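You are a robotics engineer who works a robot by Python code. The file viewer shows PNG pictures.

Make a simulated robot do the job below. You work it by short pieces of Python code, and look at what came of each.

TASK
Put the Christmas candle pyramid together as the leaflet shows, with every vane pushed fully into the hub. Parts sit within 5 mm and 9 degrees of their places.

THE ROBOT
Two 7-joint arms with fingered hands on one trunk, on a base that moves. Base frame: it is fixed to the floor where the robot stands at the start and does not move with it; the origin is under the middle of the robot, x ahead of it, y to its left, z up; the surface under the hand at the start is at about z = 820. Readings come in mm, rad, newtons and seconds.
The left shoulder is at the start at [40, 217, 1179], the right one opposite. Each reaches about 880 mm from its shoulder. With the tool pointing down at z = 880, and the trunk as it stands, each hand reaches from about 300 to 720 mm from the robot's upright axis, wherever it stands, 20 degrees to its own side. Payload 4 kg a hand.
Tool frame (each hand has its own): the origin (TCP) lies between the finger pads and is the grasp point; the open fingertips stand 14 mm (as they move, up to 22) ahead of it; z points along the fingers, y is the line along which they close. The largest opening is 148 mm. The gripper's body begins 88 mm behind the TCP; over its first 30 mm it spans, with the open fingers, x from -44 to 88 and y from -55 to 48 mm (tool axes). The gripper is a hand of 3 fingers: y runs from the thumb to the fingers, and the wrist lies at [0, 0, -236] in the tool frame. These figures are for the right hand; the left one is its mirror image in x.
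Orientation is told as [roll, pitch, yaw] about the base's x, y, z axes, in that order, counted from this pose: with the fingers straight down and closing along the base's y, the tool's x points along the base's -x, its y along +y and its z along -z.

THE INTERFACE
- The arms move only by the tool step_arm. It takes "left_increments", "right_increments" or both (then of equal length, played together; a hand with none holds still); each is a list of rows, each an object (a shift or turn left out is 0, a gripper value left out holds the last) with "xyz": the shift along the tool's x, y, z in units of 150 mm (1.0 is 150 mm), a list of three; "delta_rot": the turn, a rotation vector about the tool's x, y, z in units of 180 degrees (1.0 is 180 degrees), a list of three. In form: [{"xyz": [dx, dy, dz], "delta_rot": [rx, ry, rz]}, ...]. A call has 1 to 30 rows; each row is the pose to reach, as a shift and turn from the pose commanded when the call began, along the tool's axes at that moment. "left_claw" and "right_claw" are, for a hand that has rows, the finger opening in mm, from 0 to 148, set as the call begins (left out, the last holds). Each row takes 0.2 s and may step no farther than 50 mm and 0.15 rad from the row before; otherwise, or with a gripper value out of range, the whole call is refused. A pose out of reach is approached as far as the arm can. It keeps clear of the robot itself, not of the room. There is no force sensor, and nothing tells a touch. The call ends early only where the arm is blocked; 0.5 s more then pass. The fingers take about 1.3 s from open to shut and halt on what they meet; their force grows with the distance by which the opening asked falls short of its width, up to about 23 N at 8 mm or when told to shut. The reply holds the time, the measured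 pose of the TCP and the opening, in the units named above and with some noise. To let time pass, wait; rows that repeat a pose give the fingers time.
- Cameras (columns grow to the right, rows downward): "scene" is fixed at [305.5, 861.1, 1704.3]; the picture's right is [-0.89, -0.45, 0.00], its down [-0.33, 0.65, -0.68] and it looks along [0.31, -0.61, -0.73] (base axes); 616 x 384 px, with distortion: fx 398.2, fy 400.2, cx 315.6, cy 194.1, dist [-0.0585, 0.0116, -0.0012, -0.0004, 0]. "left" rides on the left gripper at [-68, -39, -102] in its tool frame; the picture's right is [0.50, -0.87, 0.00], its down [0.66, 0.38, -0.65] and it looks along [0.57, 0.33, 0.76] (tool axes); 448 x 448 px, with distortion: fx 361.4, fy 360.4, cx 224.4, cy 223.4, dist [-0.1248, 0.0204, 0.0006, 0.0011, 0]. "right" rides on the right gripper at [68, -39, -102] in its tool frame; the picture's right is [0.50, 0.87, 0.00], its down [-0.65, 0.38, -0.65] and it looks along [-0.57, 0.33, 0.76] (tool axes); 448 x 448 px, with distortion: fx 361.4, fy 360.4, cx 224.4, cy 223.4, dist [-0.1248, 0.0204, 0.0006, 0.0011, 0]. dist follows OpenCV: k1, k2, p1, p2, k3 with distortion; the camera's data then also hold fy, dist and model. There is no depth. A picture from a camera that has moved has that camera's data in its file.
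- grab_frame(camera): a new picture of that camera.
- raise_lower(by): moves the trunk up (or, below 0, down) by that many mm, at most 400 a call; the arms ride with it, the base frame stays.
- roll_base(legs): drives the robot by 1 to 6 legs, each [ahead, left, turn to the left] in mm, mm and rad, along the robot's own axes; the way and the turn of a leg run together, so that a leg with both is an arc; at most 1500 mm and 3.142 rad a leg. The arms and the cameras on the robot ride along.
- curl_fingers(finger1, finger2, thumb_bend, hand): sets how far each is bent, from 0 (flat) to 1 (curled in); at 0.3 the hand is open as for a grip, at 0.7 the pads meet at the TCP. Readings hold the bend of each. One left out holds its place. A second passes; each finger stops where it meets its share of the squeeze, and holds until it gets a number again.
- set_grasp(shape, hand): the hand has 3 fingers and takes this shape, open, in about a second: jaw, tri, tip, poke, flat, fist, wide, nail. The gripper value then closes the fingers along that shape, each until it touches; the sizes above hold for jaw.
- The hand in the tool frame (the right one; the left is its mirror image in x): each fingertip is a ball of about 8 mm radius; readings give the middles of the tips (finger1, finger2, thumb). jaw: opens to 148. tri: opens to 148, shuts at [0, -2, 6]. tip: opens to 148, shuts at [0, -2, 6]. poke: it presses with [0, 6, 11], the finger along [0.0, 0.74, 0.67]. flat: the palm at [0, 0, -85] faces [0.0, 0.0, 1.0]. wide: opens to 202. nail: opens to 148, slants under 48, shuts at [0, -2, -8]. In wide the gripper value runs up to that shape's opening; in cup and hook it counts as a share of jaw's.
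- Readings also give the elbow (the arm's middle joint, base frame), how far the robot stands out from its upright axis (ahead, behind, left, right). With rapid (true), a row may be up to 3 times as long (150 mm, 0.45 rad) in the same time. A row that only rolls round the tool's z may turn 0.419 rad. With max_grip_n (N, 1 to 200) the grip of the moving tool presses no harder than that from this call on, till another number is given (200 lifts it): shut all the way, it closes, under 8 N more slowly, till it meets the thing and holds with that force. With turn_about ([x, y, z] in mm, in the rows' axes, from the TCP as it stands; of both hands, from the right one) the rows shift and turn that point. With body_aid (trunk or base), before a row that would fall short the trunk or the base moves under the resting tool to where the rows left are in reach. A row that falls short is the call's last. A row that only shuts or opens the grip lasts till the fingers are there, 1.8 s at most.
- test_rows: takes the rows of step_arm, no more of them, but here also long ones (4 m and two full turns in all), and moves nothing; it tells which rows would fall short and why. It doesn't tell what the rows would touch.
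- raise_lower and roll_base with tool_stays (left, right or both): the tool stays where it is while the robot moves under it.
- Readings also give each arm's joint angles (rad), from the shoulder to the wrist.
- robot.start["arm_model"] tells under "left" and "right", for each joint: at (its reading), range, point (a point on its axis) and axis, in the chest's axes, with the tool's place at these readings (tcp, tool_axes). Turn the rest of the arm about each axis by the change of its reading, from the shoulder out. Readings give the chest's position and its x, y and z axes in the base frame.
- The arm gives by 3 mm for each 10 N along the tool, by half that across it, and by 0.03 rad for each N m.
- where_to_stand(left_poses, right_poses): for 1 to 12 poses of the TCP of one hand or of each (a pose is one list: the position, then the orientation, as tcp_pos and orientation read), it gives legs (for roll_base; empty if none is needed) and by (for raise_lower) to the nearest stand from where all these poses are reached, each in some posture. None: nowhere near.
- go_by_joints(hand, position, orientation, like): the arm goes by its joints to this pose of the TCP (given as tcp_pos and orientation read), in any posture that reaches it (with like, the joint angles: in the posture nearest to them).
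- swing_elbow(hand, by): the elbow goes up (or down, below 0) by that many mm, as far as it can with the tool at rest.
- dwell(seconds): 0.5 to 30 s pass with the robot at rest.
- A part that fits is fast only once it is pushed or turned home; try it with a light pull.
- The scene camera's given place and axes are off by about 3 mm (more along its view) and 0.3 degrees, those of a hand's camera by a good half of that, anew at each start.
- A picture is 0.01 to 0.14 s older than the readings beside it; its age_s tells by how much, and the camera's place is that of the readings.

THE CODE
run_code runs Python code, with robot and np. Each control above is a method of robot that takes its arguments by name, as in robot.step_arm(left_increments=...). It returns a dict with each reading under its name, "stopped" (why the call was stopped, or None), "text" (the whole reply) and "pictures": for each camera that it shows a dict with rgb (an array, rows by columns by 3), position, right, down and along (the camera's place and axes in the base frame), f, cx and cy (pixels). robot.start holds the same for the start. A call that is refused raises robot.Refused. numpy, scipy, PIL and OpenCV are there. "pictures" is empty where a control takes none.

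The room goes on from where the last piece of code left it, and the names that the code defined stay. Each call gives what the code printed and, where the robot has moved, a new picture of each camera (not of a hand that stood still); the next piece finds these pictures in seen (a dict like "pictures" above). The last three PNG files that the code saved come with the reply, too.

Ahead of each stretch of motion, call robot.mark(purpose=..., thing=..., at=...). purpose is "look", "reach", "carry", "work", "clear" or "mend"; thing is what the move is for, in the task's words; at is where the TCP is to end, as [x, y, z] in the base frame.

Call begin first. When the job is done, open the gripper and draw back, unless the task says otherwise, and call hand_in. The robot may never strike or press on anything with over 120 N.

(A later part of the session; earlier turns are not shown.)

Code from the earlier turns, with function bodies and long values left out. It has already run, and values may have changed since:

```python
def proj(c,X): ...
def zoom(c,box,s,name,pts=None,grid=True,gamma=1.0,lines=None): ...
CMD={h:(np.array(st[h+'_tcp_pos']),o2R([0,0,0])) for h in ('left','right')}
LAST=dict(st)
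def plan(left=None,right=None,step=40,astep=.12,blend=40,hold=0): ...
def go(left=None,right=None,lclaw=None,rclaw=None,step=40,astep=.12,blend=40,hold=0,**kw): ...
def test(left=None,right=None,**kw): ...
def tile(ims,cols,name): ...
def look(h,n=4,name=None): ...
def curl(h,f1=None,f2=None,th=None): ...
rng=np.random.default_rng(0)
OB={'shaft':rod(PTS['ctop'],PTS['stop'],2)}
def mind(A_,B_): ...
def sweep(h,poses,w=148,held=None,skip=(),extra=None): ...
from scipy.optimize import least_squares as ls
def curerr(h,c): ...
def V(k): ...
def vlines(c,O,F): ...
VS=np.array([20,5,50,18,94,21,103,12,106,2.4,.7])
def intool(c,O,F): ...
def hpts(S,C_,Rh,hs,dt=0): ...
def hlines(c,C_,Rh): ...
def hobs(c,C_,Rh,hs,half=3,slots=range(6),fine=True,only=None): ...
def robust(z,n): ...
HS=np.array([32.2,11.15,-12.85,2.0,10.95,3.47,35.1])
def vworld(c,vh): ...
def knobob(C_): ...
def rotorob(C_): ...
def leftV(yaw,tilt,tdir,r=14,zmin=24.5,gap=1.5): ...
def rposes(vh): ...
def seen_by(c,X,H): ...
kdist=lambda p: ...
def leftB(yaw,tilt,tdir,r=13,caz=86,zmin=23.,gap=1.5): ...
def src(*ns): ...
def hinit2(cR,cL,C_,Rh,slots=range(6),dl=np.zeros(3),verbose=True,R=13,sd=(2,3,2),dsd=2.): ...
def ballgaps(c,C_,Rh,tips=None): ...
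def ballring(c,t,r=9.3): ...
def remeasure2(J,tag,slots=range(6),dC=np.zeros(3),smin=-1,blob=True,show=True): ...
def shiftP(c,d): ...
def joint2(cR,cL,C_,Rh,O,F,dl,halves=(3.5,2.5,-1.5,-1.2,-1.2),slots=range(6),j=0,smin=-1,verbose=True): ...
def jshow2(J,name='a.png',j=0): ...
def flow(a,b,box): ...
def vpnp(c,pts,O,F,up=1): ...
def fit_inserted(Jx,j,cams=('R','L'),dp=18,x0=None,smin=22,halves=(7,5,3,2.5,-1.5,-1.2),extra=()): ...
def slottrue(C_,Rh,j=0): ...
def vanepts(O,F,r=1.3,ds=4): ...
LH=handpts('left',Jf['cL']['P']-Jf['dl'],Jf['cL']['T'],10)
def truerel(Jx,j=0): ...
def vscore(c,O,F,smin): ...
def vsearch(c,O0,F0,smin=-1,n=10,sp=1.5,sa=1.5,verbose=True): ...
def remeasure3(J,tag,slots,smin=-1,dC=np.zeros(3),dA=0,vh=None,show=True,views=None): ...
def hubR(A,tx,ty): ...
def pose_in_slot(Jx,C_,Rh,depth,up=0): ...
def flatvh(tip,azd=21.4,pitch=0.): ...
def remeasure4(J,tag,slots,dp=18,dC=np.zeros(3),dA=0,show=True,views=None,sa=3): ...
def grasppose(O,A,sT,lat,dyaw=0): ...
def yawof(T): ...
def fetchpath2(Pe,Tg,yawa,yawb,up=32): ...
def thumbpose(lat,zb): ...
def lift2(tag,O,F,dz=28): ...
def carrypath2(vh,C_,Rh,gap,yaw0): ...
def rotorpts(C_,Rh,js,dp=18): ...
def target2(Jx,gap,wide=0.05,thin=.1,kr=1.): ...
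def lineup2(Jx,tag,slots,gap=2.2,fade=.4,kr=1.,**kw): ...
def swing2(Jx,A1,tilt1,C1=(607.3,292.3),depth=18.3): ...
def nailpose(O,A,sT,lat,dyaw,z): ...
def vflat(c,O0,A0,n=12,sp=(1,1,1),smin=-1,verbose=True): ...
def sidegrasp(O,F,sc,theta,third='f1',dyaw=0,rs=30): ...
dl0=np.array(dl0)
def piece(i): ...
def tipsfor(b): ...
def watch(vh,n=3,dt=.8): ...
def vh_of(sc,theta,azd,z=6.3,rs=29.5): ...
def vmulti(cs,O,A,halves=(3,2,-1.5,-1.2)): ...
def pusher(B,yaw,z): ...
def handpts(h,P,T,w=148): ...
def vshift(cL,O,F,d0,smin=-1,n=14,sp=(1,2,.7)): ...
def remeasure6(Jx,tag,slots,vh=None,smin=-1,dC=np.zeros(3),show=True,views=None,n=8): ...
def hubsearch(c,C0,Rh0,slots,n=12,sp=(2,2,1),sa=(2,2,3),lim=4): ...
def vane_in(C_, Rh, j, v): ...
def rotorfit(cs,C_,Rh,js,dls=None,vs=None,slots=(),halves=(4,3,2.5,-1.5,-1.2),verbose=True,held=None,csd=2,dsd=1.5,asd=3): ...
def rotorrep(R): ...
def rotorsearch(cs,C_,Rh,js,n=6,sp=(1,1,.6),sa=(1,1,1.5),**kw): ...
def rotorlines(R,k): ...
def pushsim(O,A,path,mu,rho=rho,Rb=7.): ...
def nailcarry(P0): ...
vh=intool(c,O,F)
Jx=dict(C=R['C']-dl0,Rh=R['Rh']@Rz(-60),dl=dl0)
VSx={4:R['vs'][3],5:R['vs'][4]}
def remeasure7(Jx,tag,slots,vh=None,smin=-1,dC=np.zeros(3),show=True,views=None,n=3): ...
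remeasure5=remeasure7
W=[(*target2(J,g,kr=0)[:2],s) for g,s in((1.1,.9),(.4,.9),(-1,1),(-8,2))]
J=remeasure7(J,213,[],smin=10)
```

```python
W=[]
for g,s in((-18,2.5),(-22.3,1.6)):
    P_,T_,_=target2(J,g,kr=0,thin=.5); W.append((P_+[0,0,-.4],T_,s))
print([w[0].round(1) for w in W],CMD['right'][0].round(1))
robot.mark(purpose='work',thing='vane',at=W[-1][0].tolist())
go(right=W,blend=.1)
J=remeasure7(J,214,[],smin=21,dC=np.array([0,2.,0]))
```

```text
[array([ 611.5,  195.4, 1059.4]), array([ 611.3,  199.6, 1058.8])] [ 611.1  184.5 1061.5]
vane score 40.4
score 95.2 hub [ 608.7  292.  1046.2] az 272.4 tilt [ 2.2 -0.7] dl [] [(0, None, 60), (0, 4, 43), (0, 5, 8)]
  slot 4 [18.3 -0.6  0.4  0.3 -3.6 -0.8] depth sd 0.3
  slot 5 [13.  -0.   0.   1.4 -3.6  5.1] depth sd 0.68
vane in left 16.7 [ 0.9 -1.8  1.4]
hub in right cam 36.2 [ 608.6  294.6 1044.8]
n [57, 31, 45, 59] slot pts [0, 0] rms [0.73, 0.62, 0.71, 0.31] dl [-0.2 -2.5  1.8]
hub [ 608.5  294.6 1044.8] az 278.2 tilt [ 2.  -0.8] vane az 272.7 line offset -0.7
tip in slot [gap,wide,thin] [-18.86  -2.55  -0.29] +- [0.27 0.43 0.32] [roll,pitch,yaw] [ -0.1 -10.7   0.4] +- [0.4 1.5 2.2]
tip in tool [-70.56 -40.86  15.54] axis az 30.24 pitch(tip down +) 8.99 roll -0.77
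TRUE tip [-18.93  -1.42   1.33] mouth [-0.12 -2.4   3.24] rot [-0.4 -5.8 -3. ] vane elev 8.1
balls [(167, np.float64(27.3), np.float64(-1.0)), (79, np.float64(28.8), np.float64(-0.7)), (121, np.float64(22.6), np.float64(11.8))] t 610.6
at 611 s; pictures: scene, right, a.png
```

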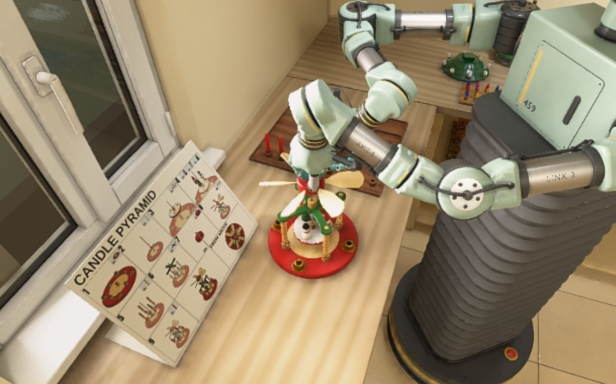

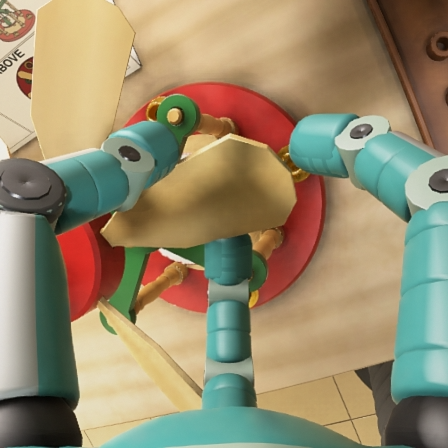

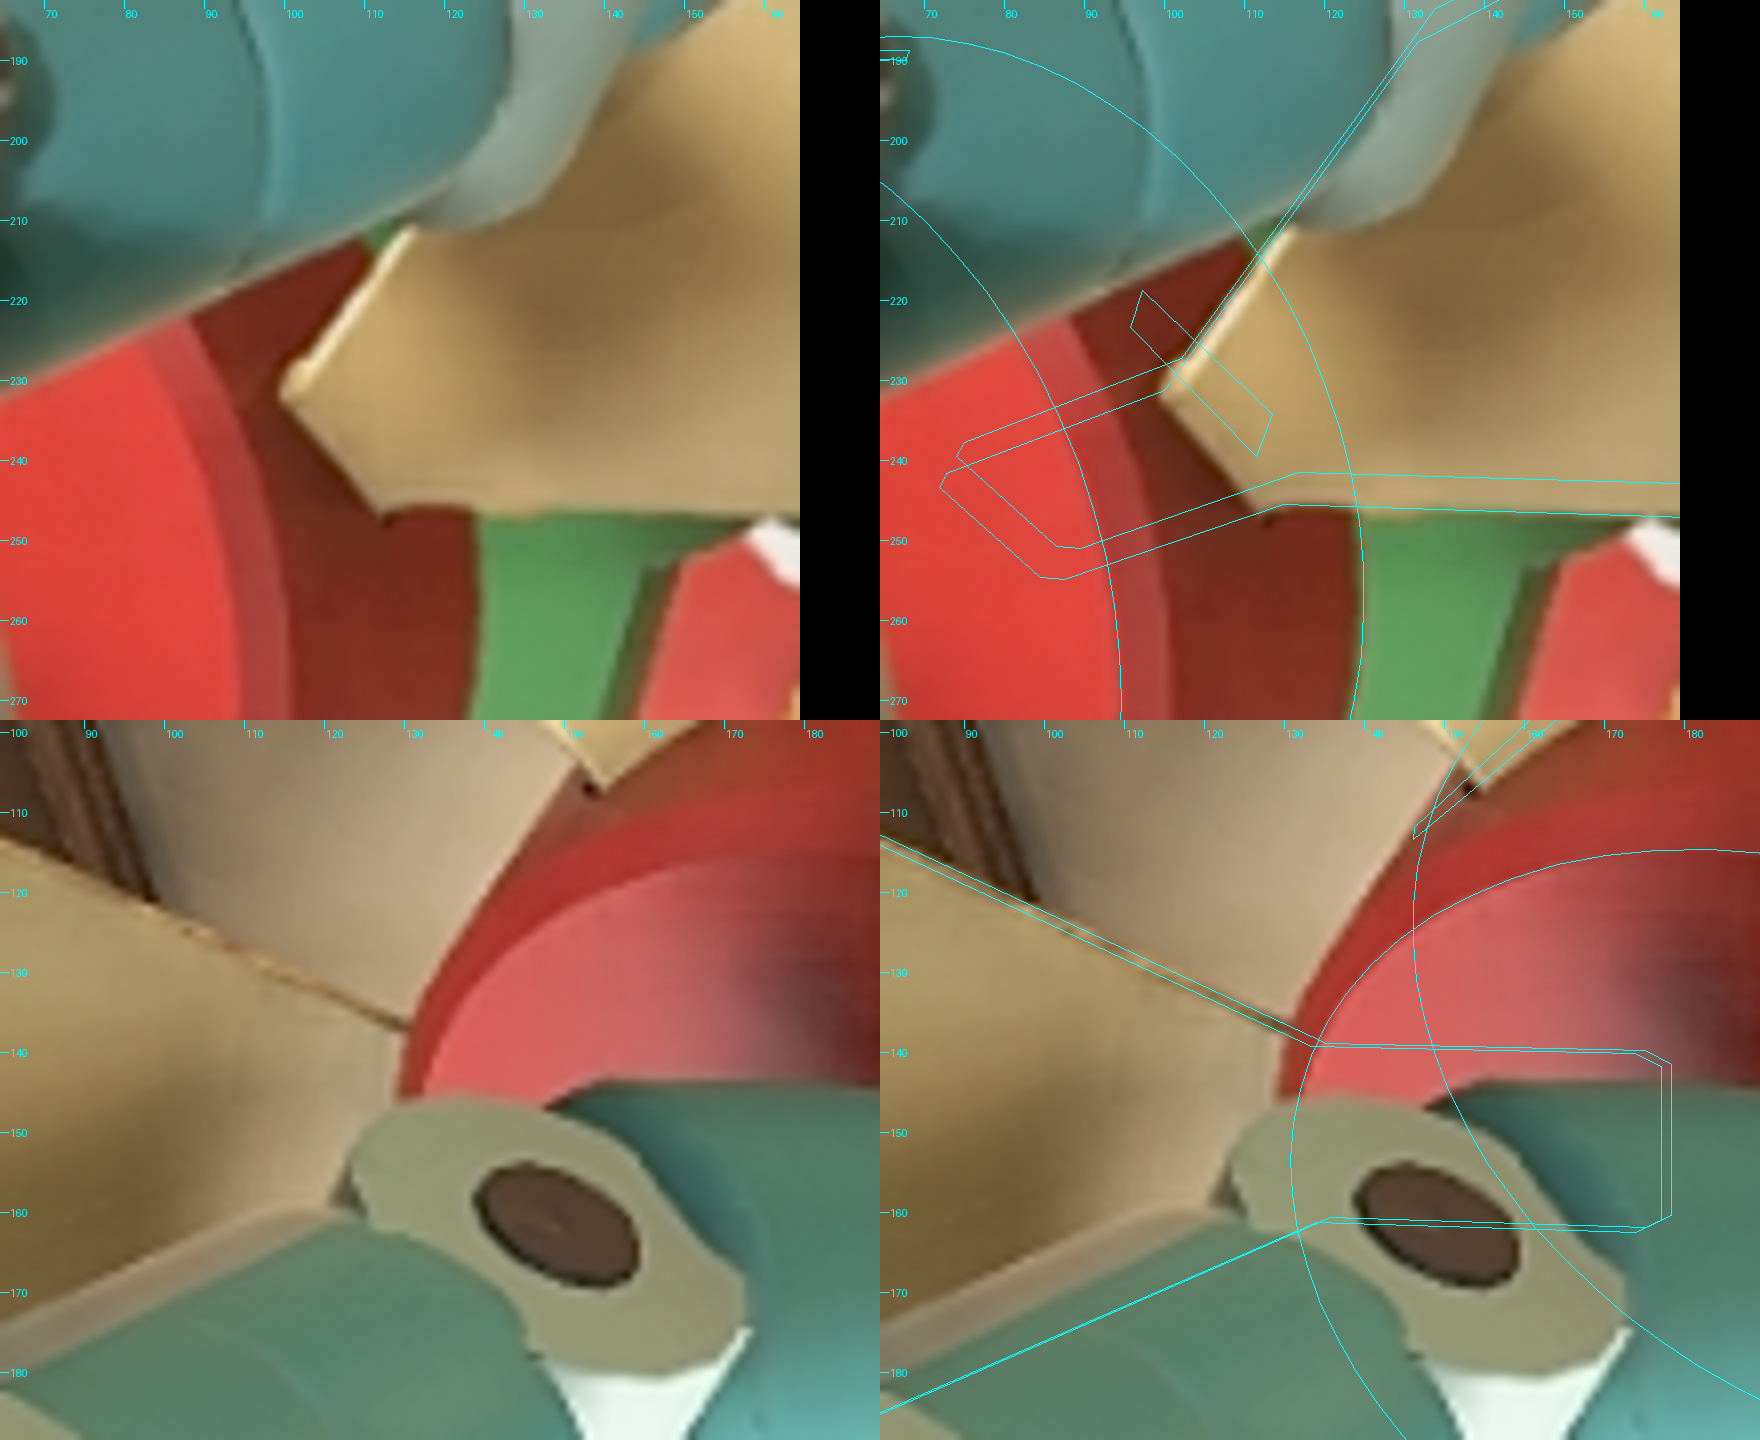

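```python
J['Rh']=hubR(272.4,2.1,-.8); J['C']=np.array([608.5,294.6,1045.2]); truerel(J)
W=swing2(J,331,(1.0,1.0),C1=(606.5,292.5))
pl=plan(None,W,40,.075,3,0)
print([w[0].round(1) for w in W],[round(yawof(w[1]),1) for w in W])
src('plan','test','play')
```

```text
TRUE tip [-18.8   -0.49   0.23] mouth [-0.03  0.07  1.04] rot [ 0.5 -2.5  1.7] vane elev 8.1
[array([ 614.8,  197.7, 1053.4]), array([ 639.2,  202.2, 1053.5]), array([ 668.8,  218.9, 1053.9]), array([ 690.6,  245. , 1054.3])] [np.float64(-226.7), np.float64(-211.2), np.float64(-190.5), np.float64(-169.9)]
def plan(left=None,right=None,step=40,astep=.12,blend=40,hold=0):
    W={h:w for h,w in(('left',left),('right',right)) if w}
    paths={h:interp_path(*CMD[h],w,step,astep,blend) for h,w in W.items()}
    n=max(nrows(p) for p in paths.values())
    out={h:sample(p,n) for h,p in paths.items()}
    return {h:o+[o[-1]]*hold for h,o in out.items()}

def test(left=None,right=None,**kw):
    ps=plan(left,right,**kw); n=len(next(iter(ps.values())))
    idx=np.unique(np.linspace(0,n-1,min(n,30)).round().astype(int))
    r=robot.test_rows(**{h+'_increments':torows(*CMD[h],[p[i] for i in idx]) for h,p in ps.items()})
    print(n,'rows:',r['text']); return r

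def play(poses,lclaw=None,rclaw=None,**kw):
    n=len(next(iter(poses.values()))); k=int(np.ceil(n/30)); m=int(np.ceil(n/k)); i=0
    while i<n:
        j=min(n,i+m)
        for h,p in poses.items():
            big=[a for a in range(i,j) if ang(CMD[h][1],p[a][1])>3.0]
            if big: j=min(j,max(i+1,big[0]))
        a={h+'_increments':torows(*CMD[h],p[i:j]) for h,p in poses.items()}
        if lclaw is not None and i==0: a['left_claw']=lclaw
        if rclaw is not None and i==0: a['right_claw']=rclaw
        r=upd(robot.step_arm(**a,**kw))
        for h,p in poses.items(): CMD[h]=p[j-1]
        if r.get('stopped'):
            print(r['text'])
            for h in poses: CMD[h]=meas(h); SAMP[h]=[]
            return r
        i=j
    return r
at 611 s; pictures: none, as the robot has not moved
```

```python
sweep('right',[(p[0],p[1]) for p in pl['right']],w=48,skip=('santa','tree','snow','disc','shaft'),extra={'LH':LH})
print(list(OB))
test(right=W,astep=.075,blend=3)
N=0
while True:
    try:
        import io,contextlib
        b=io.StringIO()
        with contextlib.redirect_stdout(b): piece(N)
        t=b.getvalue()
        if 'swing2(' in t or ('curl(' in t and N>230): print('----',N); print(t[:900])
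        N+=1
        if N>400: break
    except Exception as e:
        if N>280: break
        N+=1
print(N)
```

```text
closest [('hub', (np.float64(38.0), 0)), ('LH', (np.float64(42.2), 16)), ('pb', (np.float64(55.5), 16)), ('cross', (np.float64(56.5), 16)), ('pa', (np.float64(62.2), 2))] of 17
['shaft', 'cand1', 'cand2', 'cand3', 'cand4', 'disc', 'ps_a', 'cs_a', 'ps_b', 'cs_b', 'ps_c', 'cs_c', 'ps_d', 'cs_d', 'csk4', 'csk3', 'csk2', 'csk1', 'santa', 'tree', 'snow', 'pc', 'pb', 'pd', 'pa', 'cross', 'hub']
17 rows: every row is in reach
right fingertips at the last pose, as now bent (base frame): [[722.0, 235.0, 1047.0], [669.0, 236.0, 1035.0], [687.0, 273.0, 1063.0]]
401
at 611 s; pictures: scene
```

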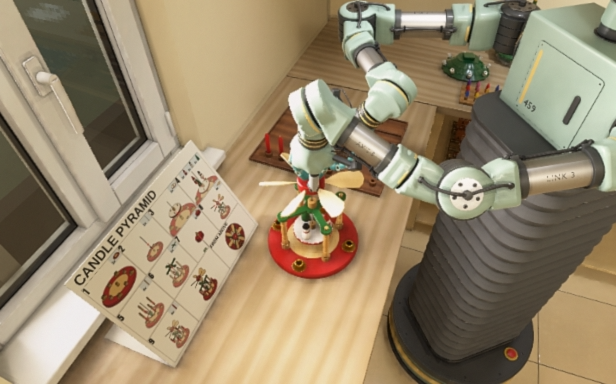

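```python
robot.mark(purpose='work',thing='hub',at=W[-1][0].tolist())
go(right=W,astep=.075,blend=3)
cR,cL=look('right',3,'R215'),look('left',3,'L215')
print(LAST['right_bend'],LAST['time'])
R=rotorsearch([cL],np.array([607.2,288.5,1046]),hubR(271.5,1,1),[4,5],n=8,vs=VSx)
c,L=rotorlines(R,0)
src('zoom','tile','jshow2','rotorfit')
```

```text
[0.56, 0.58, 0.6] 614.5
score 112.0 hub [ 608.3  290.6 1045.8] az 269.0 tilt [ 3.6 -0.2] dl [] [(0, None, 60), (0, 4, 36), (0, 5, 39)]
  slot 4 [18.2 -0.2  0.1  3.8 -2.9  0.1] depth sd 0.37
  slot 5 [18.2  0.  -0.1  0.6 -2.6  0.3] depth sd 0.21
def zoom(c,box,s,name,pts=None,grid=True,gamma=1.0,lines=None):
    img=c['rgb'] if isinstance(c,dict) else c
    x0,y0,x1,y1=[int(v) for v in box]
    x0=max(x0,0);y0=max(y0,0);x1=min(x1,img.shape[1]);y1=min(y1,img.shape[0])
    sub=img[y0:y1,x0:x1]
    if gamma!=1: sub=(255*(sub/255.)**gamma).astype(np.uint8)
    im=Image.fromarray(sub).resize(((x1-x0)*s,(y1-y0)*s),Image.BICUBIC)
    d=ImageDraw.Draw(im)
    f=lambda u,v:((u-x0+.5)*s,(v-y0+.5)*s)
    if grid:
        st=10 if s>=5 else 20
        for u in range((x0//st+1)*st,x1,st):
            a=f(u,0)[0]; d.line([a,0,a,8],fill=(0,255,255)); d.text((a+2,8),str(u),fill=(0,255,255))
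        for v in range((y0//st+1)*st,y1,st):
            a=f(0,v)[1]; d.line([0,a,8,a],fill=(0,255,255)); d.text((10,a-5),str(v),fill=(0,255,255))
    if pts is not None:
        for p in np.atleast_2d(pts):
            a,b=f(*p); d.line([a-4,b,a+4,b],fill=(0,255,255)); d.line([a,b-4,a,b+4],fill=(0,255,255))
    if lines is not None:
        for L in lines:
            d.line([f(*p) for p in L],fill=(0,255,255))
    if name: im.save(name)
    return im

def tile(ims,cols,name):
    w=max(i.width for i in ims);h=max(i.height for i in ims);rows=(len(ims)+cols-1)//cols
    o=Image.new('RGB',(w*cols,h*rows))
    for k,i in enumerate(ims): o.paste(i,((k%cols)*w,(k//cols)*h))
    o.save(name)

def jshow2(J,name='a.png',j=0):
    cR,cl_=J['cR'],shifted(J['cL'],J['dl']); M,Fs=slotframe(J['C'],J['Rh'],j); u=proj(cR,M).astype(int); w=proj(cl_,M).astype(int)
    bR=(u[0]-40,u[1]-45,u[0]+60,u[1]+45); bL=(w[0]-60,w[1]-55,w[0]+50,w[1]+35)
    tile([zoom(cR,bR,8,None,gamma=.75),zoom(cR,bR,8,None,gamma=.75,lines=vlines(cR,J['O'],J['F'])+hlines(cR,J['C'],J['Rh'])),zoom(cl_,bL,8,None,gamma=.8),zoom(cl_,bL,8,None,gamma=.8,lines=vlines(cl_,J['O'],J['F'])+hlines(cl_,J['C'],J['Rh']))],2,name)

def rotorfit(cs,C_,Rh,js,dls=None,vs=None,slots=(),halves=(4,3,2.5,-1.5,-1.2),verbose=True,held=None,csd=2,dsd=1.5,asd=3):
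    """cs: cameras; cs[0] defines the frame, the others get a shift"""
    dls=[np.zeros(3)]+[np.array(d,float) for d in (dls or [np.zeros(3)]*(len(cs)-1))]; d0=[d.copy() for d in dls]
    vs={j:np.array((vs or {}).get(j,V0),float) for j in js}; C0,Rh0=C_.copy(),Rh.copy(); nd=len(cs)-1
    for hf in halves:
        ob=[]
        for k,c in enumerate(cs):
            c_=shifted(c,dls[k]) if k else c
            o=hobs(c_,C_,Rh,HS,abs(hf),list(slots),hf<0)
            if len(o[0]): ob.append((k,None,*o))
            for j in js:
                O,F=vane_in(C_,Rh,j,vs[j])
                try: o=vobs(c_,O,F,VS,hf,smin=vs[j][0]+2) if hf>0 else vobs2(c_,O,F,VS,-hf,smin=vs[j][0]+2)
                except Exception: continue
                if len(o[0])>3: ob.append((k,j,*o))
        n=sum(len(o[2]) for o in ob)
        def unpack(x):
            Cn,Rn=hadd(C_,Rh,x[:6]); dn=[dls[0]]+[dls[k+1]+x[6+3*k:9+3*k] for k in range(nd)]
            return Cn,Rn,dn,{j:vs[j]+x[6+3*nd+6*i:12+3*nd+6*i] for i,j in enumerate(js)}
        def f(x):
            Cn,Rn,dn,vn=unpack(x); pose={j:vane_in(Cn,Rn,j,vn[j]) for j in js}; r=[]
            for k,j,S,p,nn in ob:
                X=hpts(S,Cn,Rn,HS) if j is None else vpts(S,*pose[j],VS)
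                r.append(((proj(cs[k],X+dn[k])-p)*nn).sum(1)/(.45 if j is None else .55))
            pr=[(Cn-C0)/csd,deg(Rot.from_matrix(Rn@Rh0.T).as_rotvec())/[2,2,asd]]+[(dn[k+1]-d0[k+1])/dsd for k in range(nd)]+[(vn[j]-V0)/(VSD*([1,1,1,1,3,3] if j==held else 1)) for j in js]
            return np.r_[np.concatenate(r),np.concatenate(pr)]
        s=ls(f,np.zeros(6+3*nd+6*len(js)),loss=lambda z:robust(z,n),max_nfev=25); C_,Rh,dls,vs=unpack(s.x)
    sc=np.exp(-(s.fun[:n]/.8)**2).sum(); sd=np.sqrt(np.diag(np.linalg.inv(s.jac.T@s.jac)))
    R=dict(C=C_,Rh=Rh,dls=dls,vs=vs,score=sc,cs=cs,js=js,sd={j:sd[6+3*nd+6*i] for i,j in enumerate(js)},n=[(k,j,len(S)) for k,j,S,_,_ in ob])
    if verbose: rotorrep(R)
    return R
at 615 s; pictures: scene, right
```

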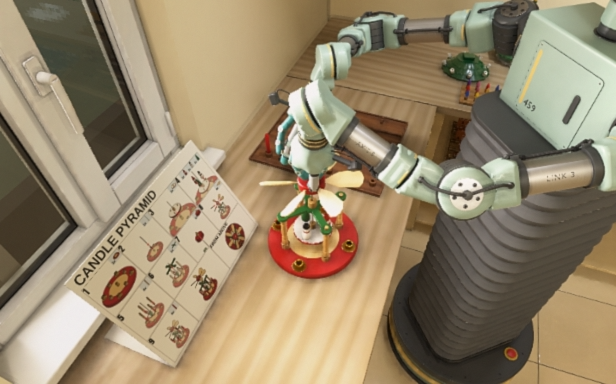

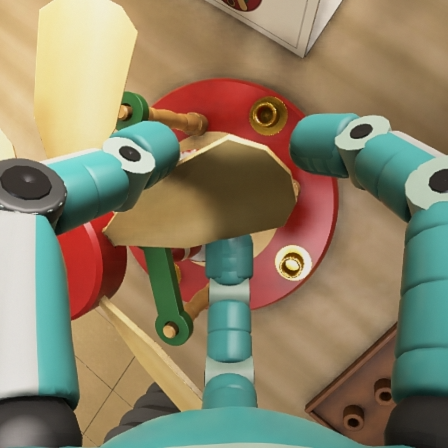

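```python
Rall=rotorsearch([cL],R['C'],R['Rh'],[0,4,5],n=4,vs={**R['vs'],0:np.array([16.4,0,0,.3,-2.7,0])})
c,L=rotorlines(Rall,0)
O,F=vsearch(cR,*vworld(cR,intool(J['cR'],J['O'],J['F'])),smin=21,n=12,sp=1,sa=1.2)
print(intool(cR,O,F)[0].round(1))
tile([zoom(cL,(0,0,448,300),2,None,grid=False),zoom(c,(0,0,448,300),2,None,lines=L,grid=False),zoom(cR,(0,100,448,448),2,None,grid=False),zoom(cR,(0,100,448,448),2,None,grid=False,lines=vlines(cR,O,F)+hlines(cR,Rall['C']-dl0,Rall['Rh'])+vlines(cR,*vane_in(Rall['C']-dl0,Rall['Rh'],0,Rall['vs'][0])))],2,'a.png')
```

```text
score 179.4 hub [ 608.2  290.7 1045.9] az 269.5 tilt [ 3.6 -0.4] dl [] [(0, None, 62), (0, 0, 60), (0, 4, 42), (0, 5, 39)]
  slot 0 [16.4 -0.3 -0.1 -1.1 -2.4  0. ] depth sd 0.27
  slot 4 [18.4  0.  -0.   0.6 -2.8  0.3] depth sd 0.31
  slot 5 [18.2 -0.2 -0.1  0.5 -2.7  0.1] depth sd 0.2
vane score 45.3
[-71.6 -38.6  18.3]
at 615 s; pictures: a.png
```

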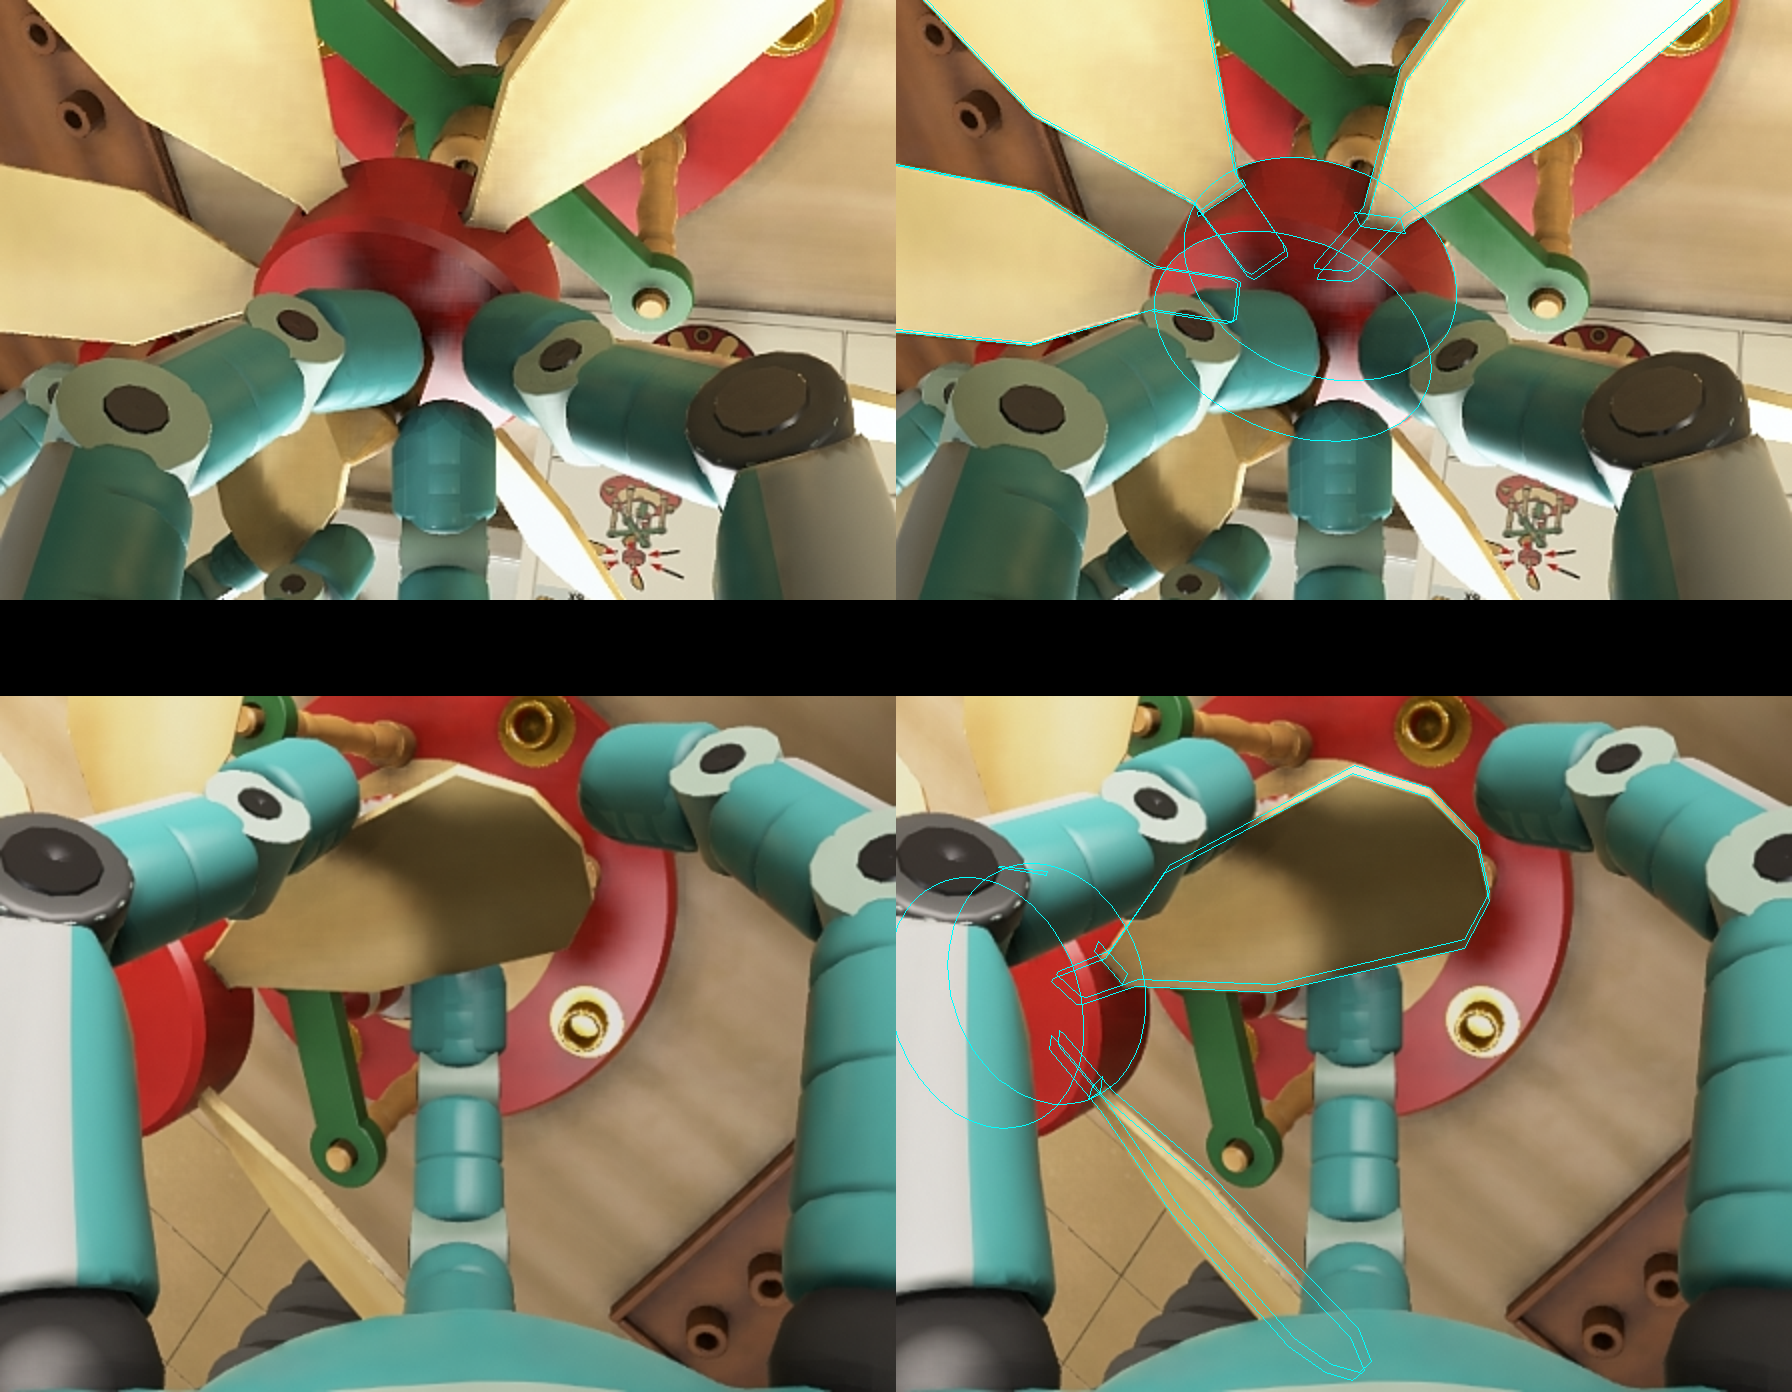

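```python
R2=rotorsearch([cR,cL],Rall['C']-dl0+[1,0,0],Rall['Rh'],[1],n=6,dls=[dl0],held=1,vs={1:np.array([18.3,0,0,0,-3,0])})
bx=(70,195,170,285)
c,L=rotorlines(R2,0)
tile([zoom(V['R214'],bx,8,None,gamma=.75),zoom(cR,bx,8,None,gamma=.75),zoom(cR,bx,8,None,gamma=.75,lines=L)],2,'a.png')
```

```text
score 133.2 hub [ 606.7  292.7 1046.1] az 269.9 tilt [ 3.6 -0. ] dl [array([ 1.7, -2.2, -0.6])] [(0, None, 44), (0, 1, 53), (1, None, 61), (1, 1, 13)]
  slot 1 [18.8 -0.1  0.  -0.4 -4.6  4.1] depth sd 0.34
Traceback (most recent call last):
  File "code358", line 4, in <module>
    tile([zoom(V['R214'],bx,8,None,gamma=.75),zoom(cR,bx,8,None,gamma=.75),zoom(cR,bx,8,None,gamma=.75,lines=L)],2,'a.png')
               ~^^^^^^^^
TypeError: 'function' object is not subscriptable
at 615 s; pictures: none, as the robot has not moved
```

```python
tile([zoom(V('R214'),bx,8,None,gamma=.75),zoom(cR,bx,8,None,gamma=.75),zoom(cR,bx,8,None,gamma=.75,lines=L)],2,'a.png')
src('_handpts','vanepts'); print(VS)
```

```text
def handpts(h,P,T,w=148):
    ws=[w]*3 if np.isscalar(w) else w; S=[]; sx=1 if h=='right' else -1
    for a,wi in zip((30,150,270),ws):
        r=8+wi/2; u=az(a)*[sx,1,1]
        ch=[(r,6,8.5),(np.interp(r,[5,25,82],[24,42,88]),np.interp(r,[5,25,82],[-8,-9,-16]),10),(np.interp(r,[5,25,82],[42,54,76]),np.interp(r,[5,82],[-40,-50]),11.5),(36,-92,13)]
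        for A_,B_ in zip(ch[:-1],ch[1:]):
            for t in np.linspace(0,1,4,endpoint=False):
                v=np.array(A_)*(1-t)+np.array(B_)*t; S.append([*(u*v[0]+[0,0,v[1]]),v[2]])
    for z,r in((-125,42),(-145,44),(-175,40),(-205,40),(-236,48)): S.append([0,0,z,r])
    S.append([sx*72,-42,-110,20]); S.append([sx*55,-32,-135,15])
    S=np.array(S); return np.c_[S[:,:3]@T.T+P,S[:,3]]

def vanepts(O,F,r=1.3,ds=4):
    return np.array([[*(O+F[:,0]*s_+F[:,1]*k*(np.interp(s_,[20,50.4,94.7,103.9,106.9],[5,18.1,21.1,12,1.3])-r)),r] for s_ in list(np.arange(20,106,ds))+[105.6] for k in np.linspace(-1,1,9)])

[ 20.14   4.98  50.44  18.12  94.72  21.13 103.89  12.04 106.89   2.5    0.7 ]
at 615 s; pictures: a.png
```

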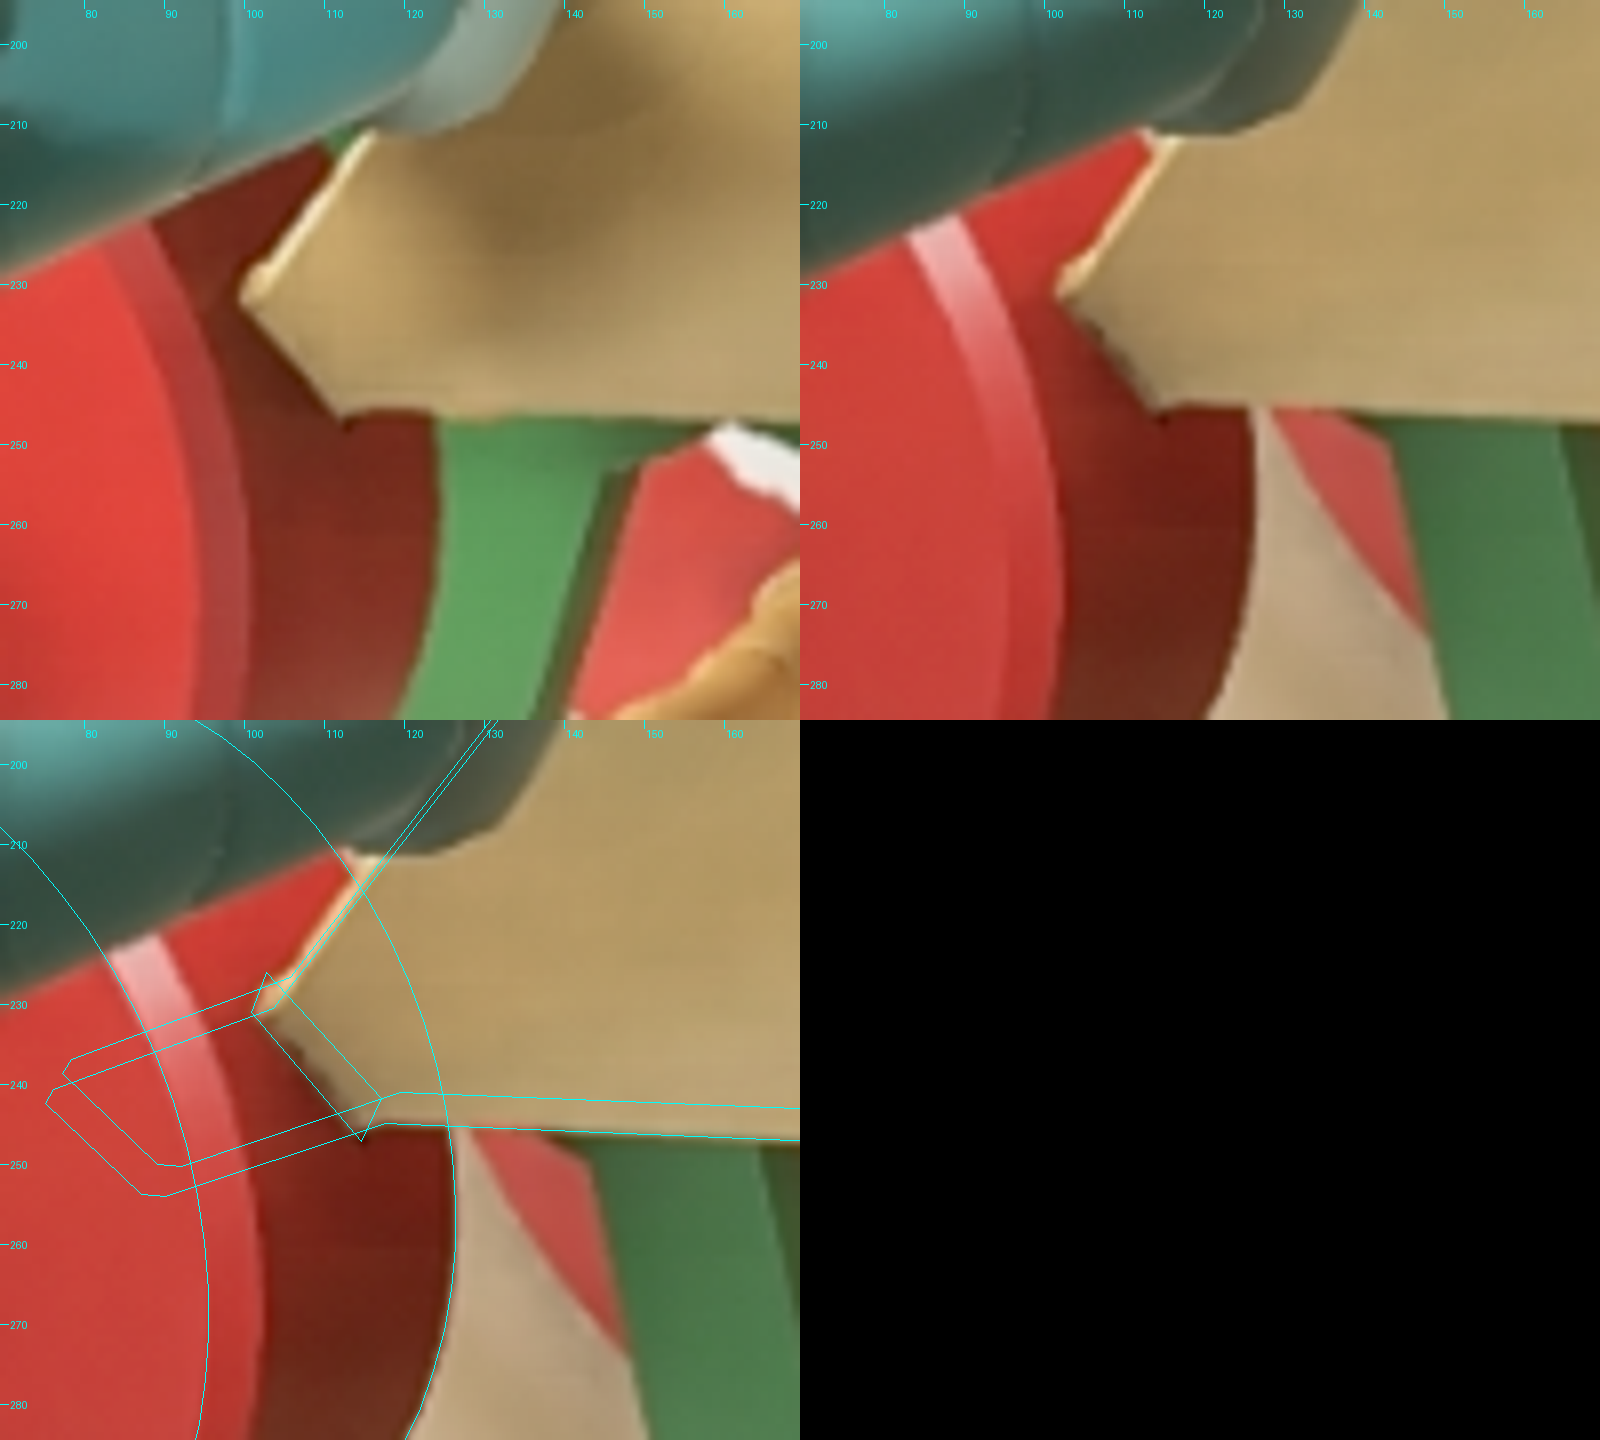

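```python
robot.mark(purpose='clear',thing='vane',at=CMD['right'][0].tolist())
curl('right',.53,.555,.5)
cR,cL=look('right',3,'R216'),look('left',3,'L216')
Rall=rotorsearch([cL],Rall['C'],Rall['Rh'],[0,4,5],n=6,vs=Rall['vs'],sa=(1.5,1.5,2.5))
R2=rotorsearch([cR,cL],Rall['C']-[1.7,-2.2,-.6],Rall['Rh'],[1],n=6,dls=[[1.7,-2.2,-.6]],held=1,vs={1:np.array([18.3,0,0,0,-3,0])})
c,L=rotorlines(Rall,0); c2,L2=rotorlines(R2,0)
tile([zoom(c,(0,0,448,300),2,None,lines=L,grid=False),zoom(c2,(0,100,448,400),2,None,grid=False,lines=L2),zoom(cR,bx,8,None,gamma=.75),zoom(cR,bx,8,None,gamma=.75,lines=L2)],2,'a.png')
```

```text
right width 56.4 [[33.9, 20.5, 6.2], [-31.2, 17.5, 5.9], [0.1, -42.2, 7.0]] [0.53, 0.55, 0.51] t 615.6
score 175.6 hub [ 610.2  289.7 1046.3] az 269.9 tilt [ 1.6 -0.7] dl [] [(0, None, 58), (0, 0, 63), (0, 4, 41), (0, 5, 40)]
  slot 0 [16.5 -0.3 -0.1 -1.  -2.4 -0. ] depth sd 0.25
  slot 4 [18.4  0.  -0.   0.9 -2.9  0.4] depth sd 0.31
  slot 5 [18.2 -0.1 -0.1  0.5 -3.   0.1] depth sd 0.2
score 172.2 hub [ 609.7  291.4 1047.1] az 269.1 tilt [ 1.7 -0.6] dl [array([ 0.7, -1.8, -1.1])] [(0, None, 57), (0, 1, 79), (1, None, 56), (1, 1, 21)]
  slot 1 [18.9 -0.1  0.   4.1 -2.4  1.9] depth sd 0.18
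at 616 s; pictures: scene, right, a.png
```

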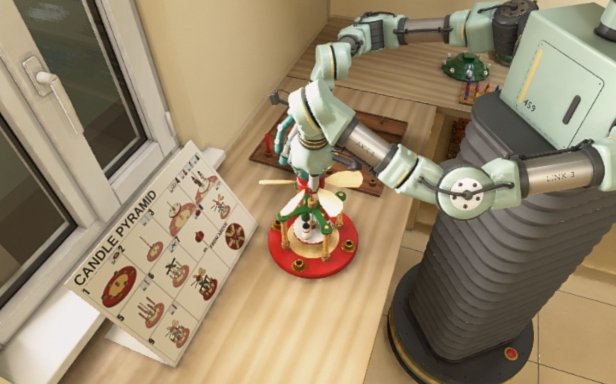

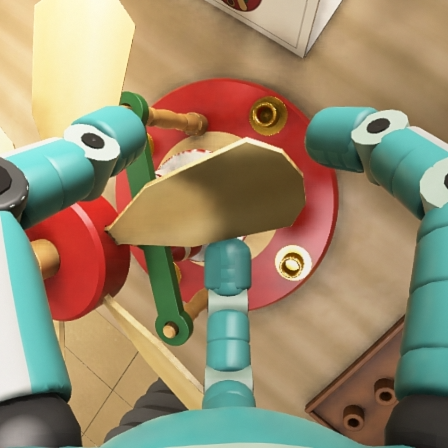

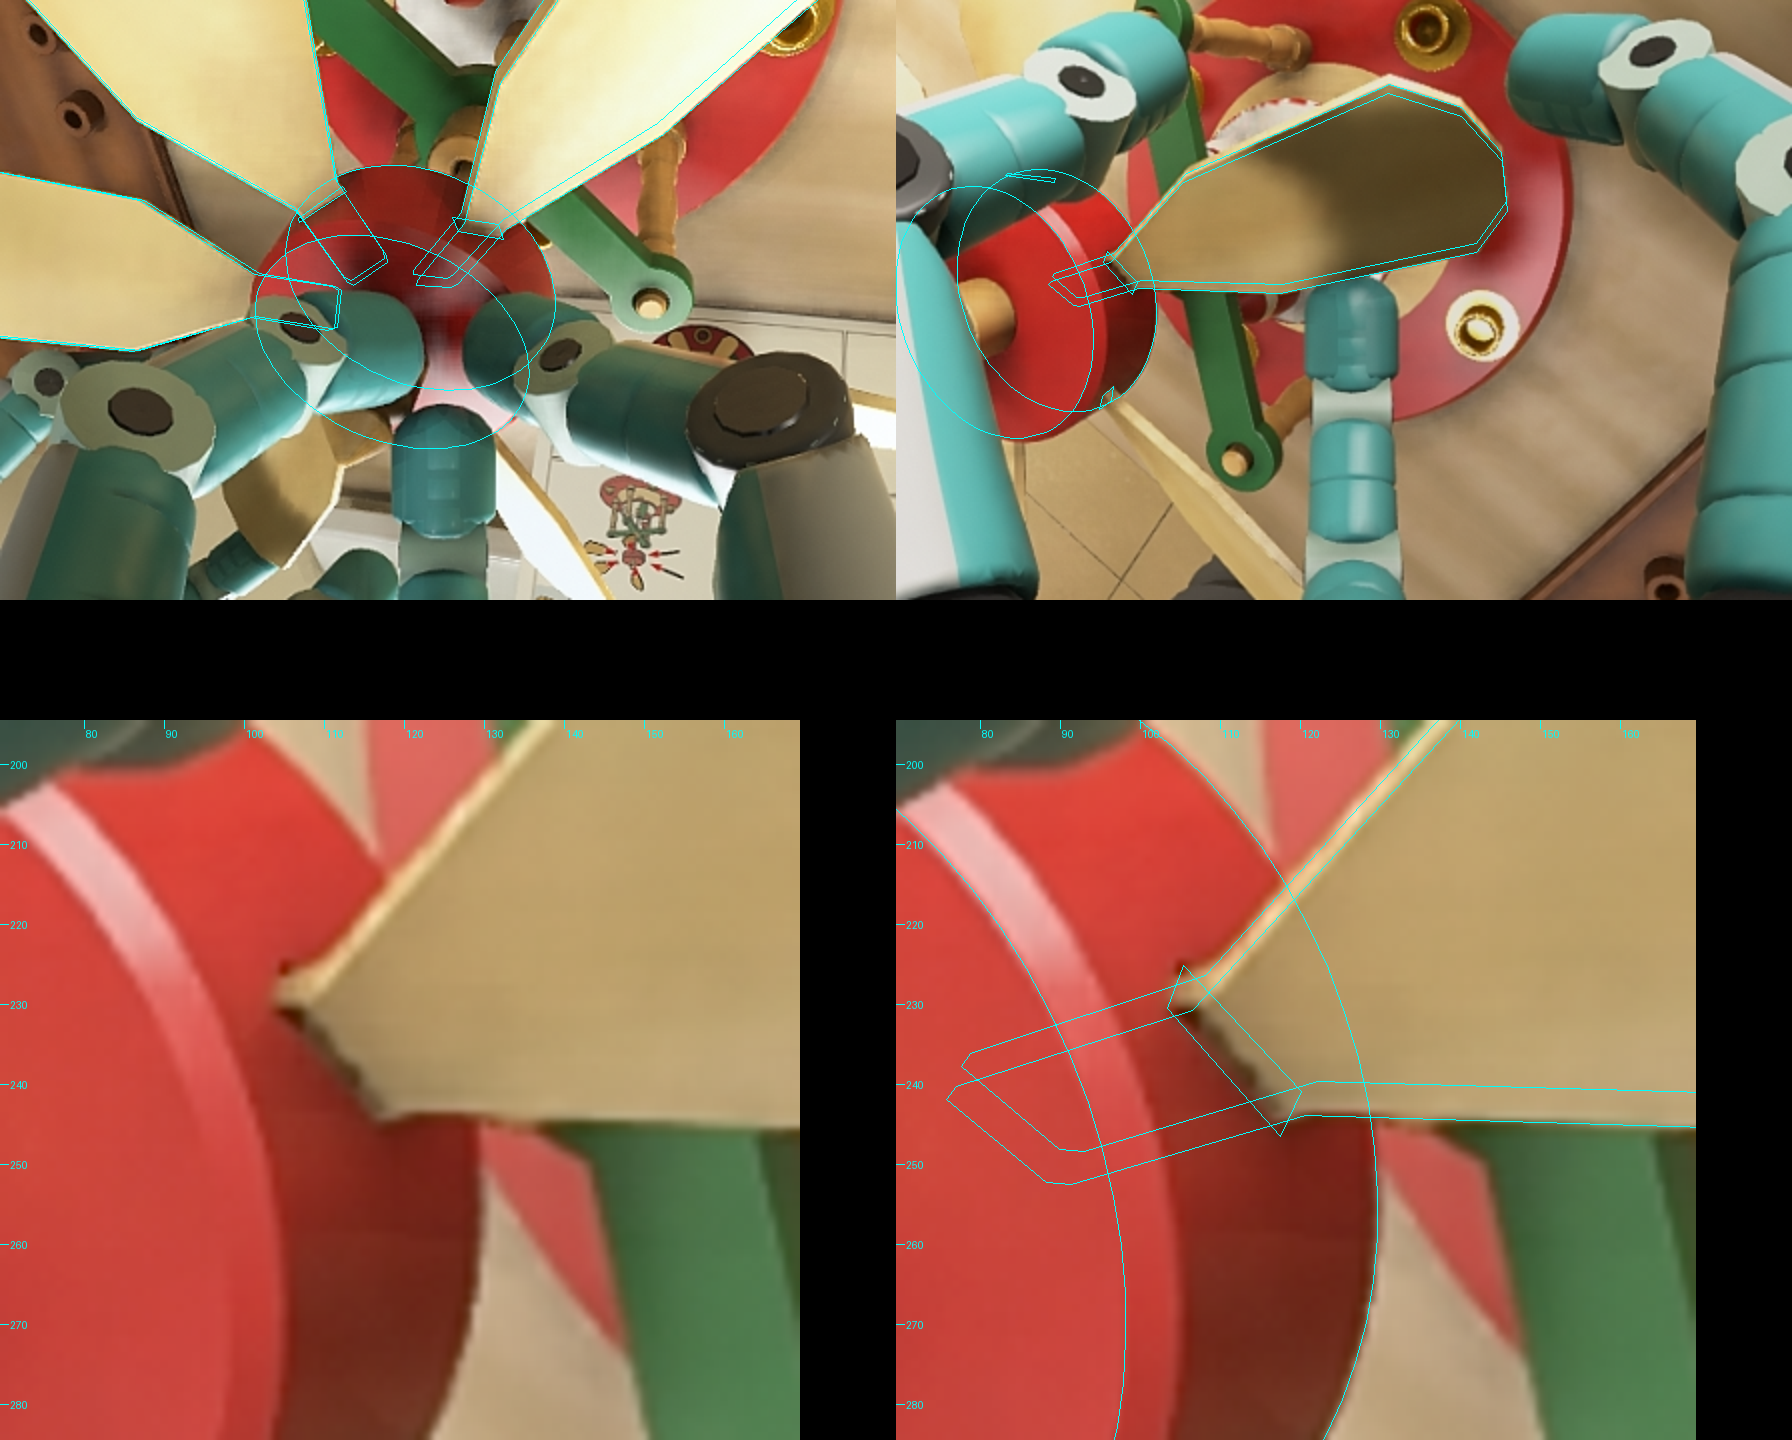

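```python
dlx=np.array([.9,-2.,-.8])
Cn=Rall['C']-dlx; Rn=Rall['Rh']
O1,F1=vane_in(Cn,Rn,0,Rall['vs'][0]); E1=O1+F1[:,0]*106.9; print('end',E1.round(1),'axis',F1[:,0].round(3))
rot6=np.r_[vanepts(O1,F1),vanepts(*vane_in(R2['C'],R2['Rh'],1,R2['vs'][1])),rotorpts(Cn,Rn,[2,3,4,5])]
P0,T0=CMD['right']; err=curerr('right',cR); print('err',err.round(1))
bth=np.array([0,-45,6.]); T1=T0
Pb=lambda g: E1+F1[:,0]*(8.3+g)-[0,0,2.5]-T1@bth
zt=T0[:,2]; P1=P0-zt*30; P3=Pb(7); P2=np.array([P1[0]-12,P3[1]-4,P3[2]+14])
W=[(P1,T0,10),(P2,T0,35),(P3+[12,-3,1],T0,30),(P3,T1,8)]
pl=plan(None,W,40,.1,14,0); ws=[2*(39.6-8),2*(35.3-8),2*(45-8)]
for P_,T_ in [CMD['right']]+pl['right']: 
    H=handpts('right',P_,T_,ws); print(P_.round(0),round(mind(H,rot6),1),round(mind(H,LH),1),round(mind(H,np.r_[OB['cross'],OB['pa'],OB['pb']]),1))
test(right=W,blend=14)
```

```text
end [ 606.8  169.2 1048.5] axis [-0.03 -1.    0.02]
err [-0.9 -0.2 -0.5]
[ 691.  245. 1054.] -0.9 37.0 54.3
[ 690.  243. 1057.] 0.5 37.4 57.4
[ 688.  238. 1065.] 5.8 38.5 65.8
[ 686.  232. 1072.] 7.9 40.6 74.7
[ 683.  213. 1074.] 6.3 54.4 83.1
[ 680.  180. 1064.] 20.5 82.5 93.7
[ 677.  147. 1054.] 39.6 108.7 105.7
[ 672.  114. 1043.] 38.7 132.2 115.1
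[ 644.  109. 1034.] 19.9 125.2 114.8
[ 622.  110. 1029.] 8.8 118.5 111.8
[ 615.  112. 1028.] 6.8 115.7 107.3
[ 612.  113. 1028.] 6.4 114.7 105.8
11 rows: every row is in reach
right fingertips at the last pose, as now bent (base frame): [[649.0, 100.0, 1020.0], [585.0, 100.0, 1006.0], [606.0, 152.0, 1045.0]]
at 616 s; pictures: scene
```

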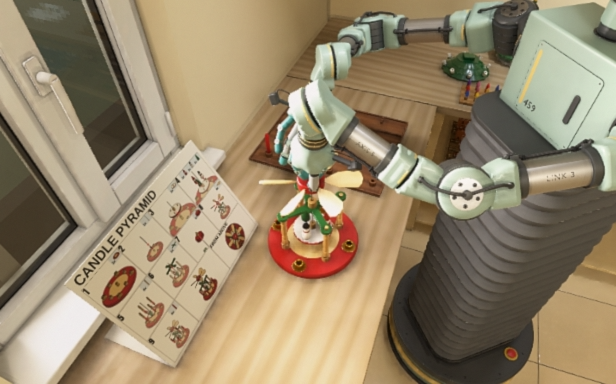

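```python
O6,F6=vane_in(R2['C'],R2['Rh'],1,R2['vs'][1]); v6=vanepts(O6,F6,ds=1.5); v1=vanepts(O1,F1,ds=1.5)
tips=np.array([[34.3,19.8,6],[-30.6,17.7,6],[0,-45,6]])
for t in tips:
    X=cR['P']+cR['T']@t; print((F6.T@(X-O6)).round(1),(F1.T@(X-O1)).round(1))
for d in ([0,0,0],[0,0,-3],[0,0,-6],[0,0,-10],[-1,1.7,0],[-1,1.7,-4],[-1,1.7,-8],[2,4,0],[2,4,-4],[2,4,-8],[2,4,-16]):
    H=handpts('right',cR['P']+cR['T']@np.array(d,float),cR['T'],ws); print(d,[round(mind(H[i*12:i*12+12],v6),1) for i in range(3)],round(mind(H,v1),1))
print(robot.grab_frame(camera='right').get('right_fingertips'))
```

```text
[119.2   7.1  -6.8] [ 41.3 101.4 -64. ]
[ 64.5 -26.4   3.4] [ 42.5  40.4 -41.9]
[55.4 42.7 -0.8] [-10.7  78.4 -17.6]
[0, 0, 0] [np.float64(5.6), np.float64(-0.6), np.float64(15.7)] 3.3
[0, 0, -3] [np.float64(5.0), np.float64(0.6), np.float64(16.0)] 3.8
[0, 0, -6] [np.float64(4.9), np.float64(2.5), np.float64(16.6)] 4.6
[0, 0, -10] [np.float64(5.8), np.float64(5.5), np.float64(17.9)] 5.7
[-1, 1.7, 0] [np.float64(5.4), np.float64(1.3), np.float64(13.7)] 2.2
[-1, 1.7, -4] [np.float64(4.7), np.float64(2.8), np.float64(14.2)] 2.8
[-1, 1.7, -8] [np.float64(5.1), np.float64(5.3), np.float64(15.4)] 3.9
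[2, 4, 0] [np.float64(9.0), np.float64(1.2), np.float64(13.2)] 5.1
[2, 4, -4] [np.float64(8.5), np.float64(2.5), np.float64(13.6)] 5.3
[2, 4, -8] [np.float64(8.7), np.float64(4.9), np.float64(14.7)] 6.2
[2, 4, -16] [np.float64(11.7), np.float64(11.1), np.float64(18.4)] 8.2
None
at 616 s; pictures: none, as the robot has not moved
```

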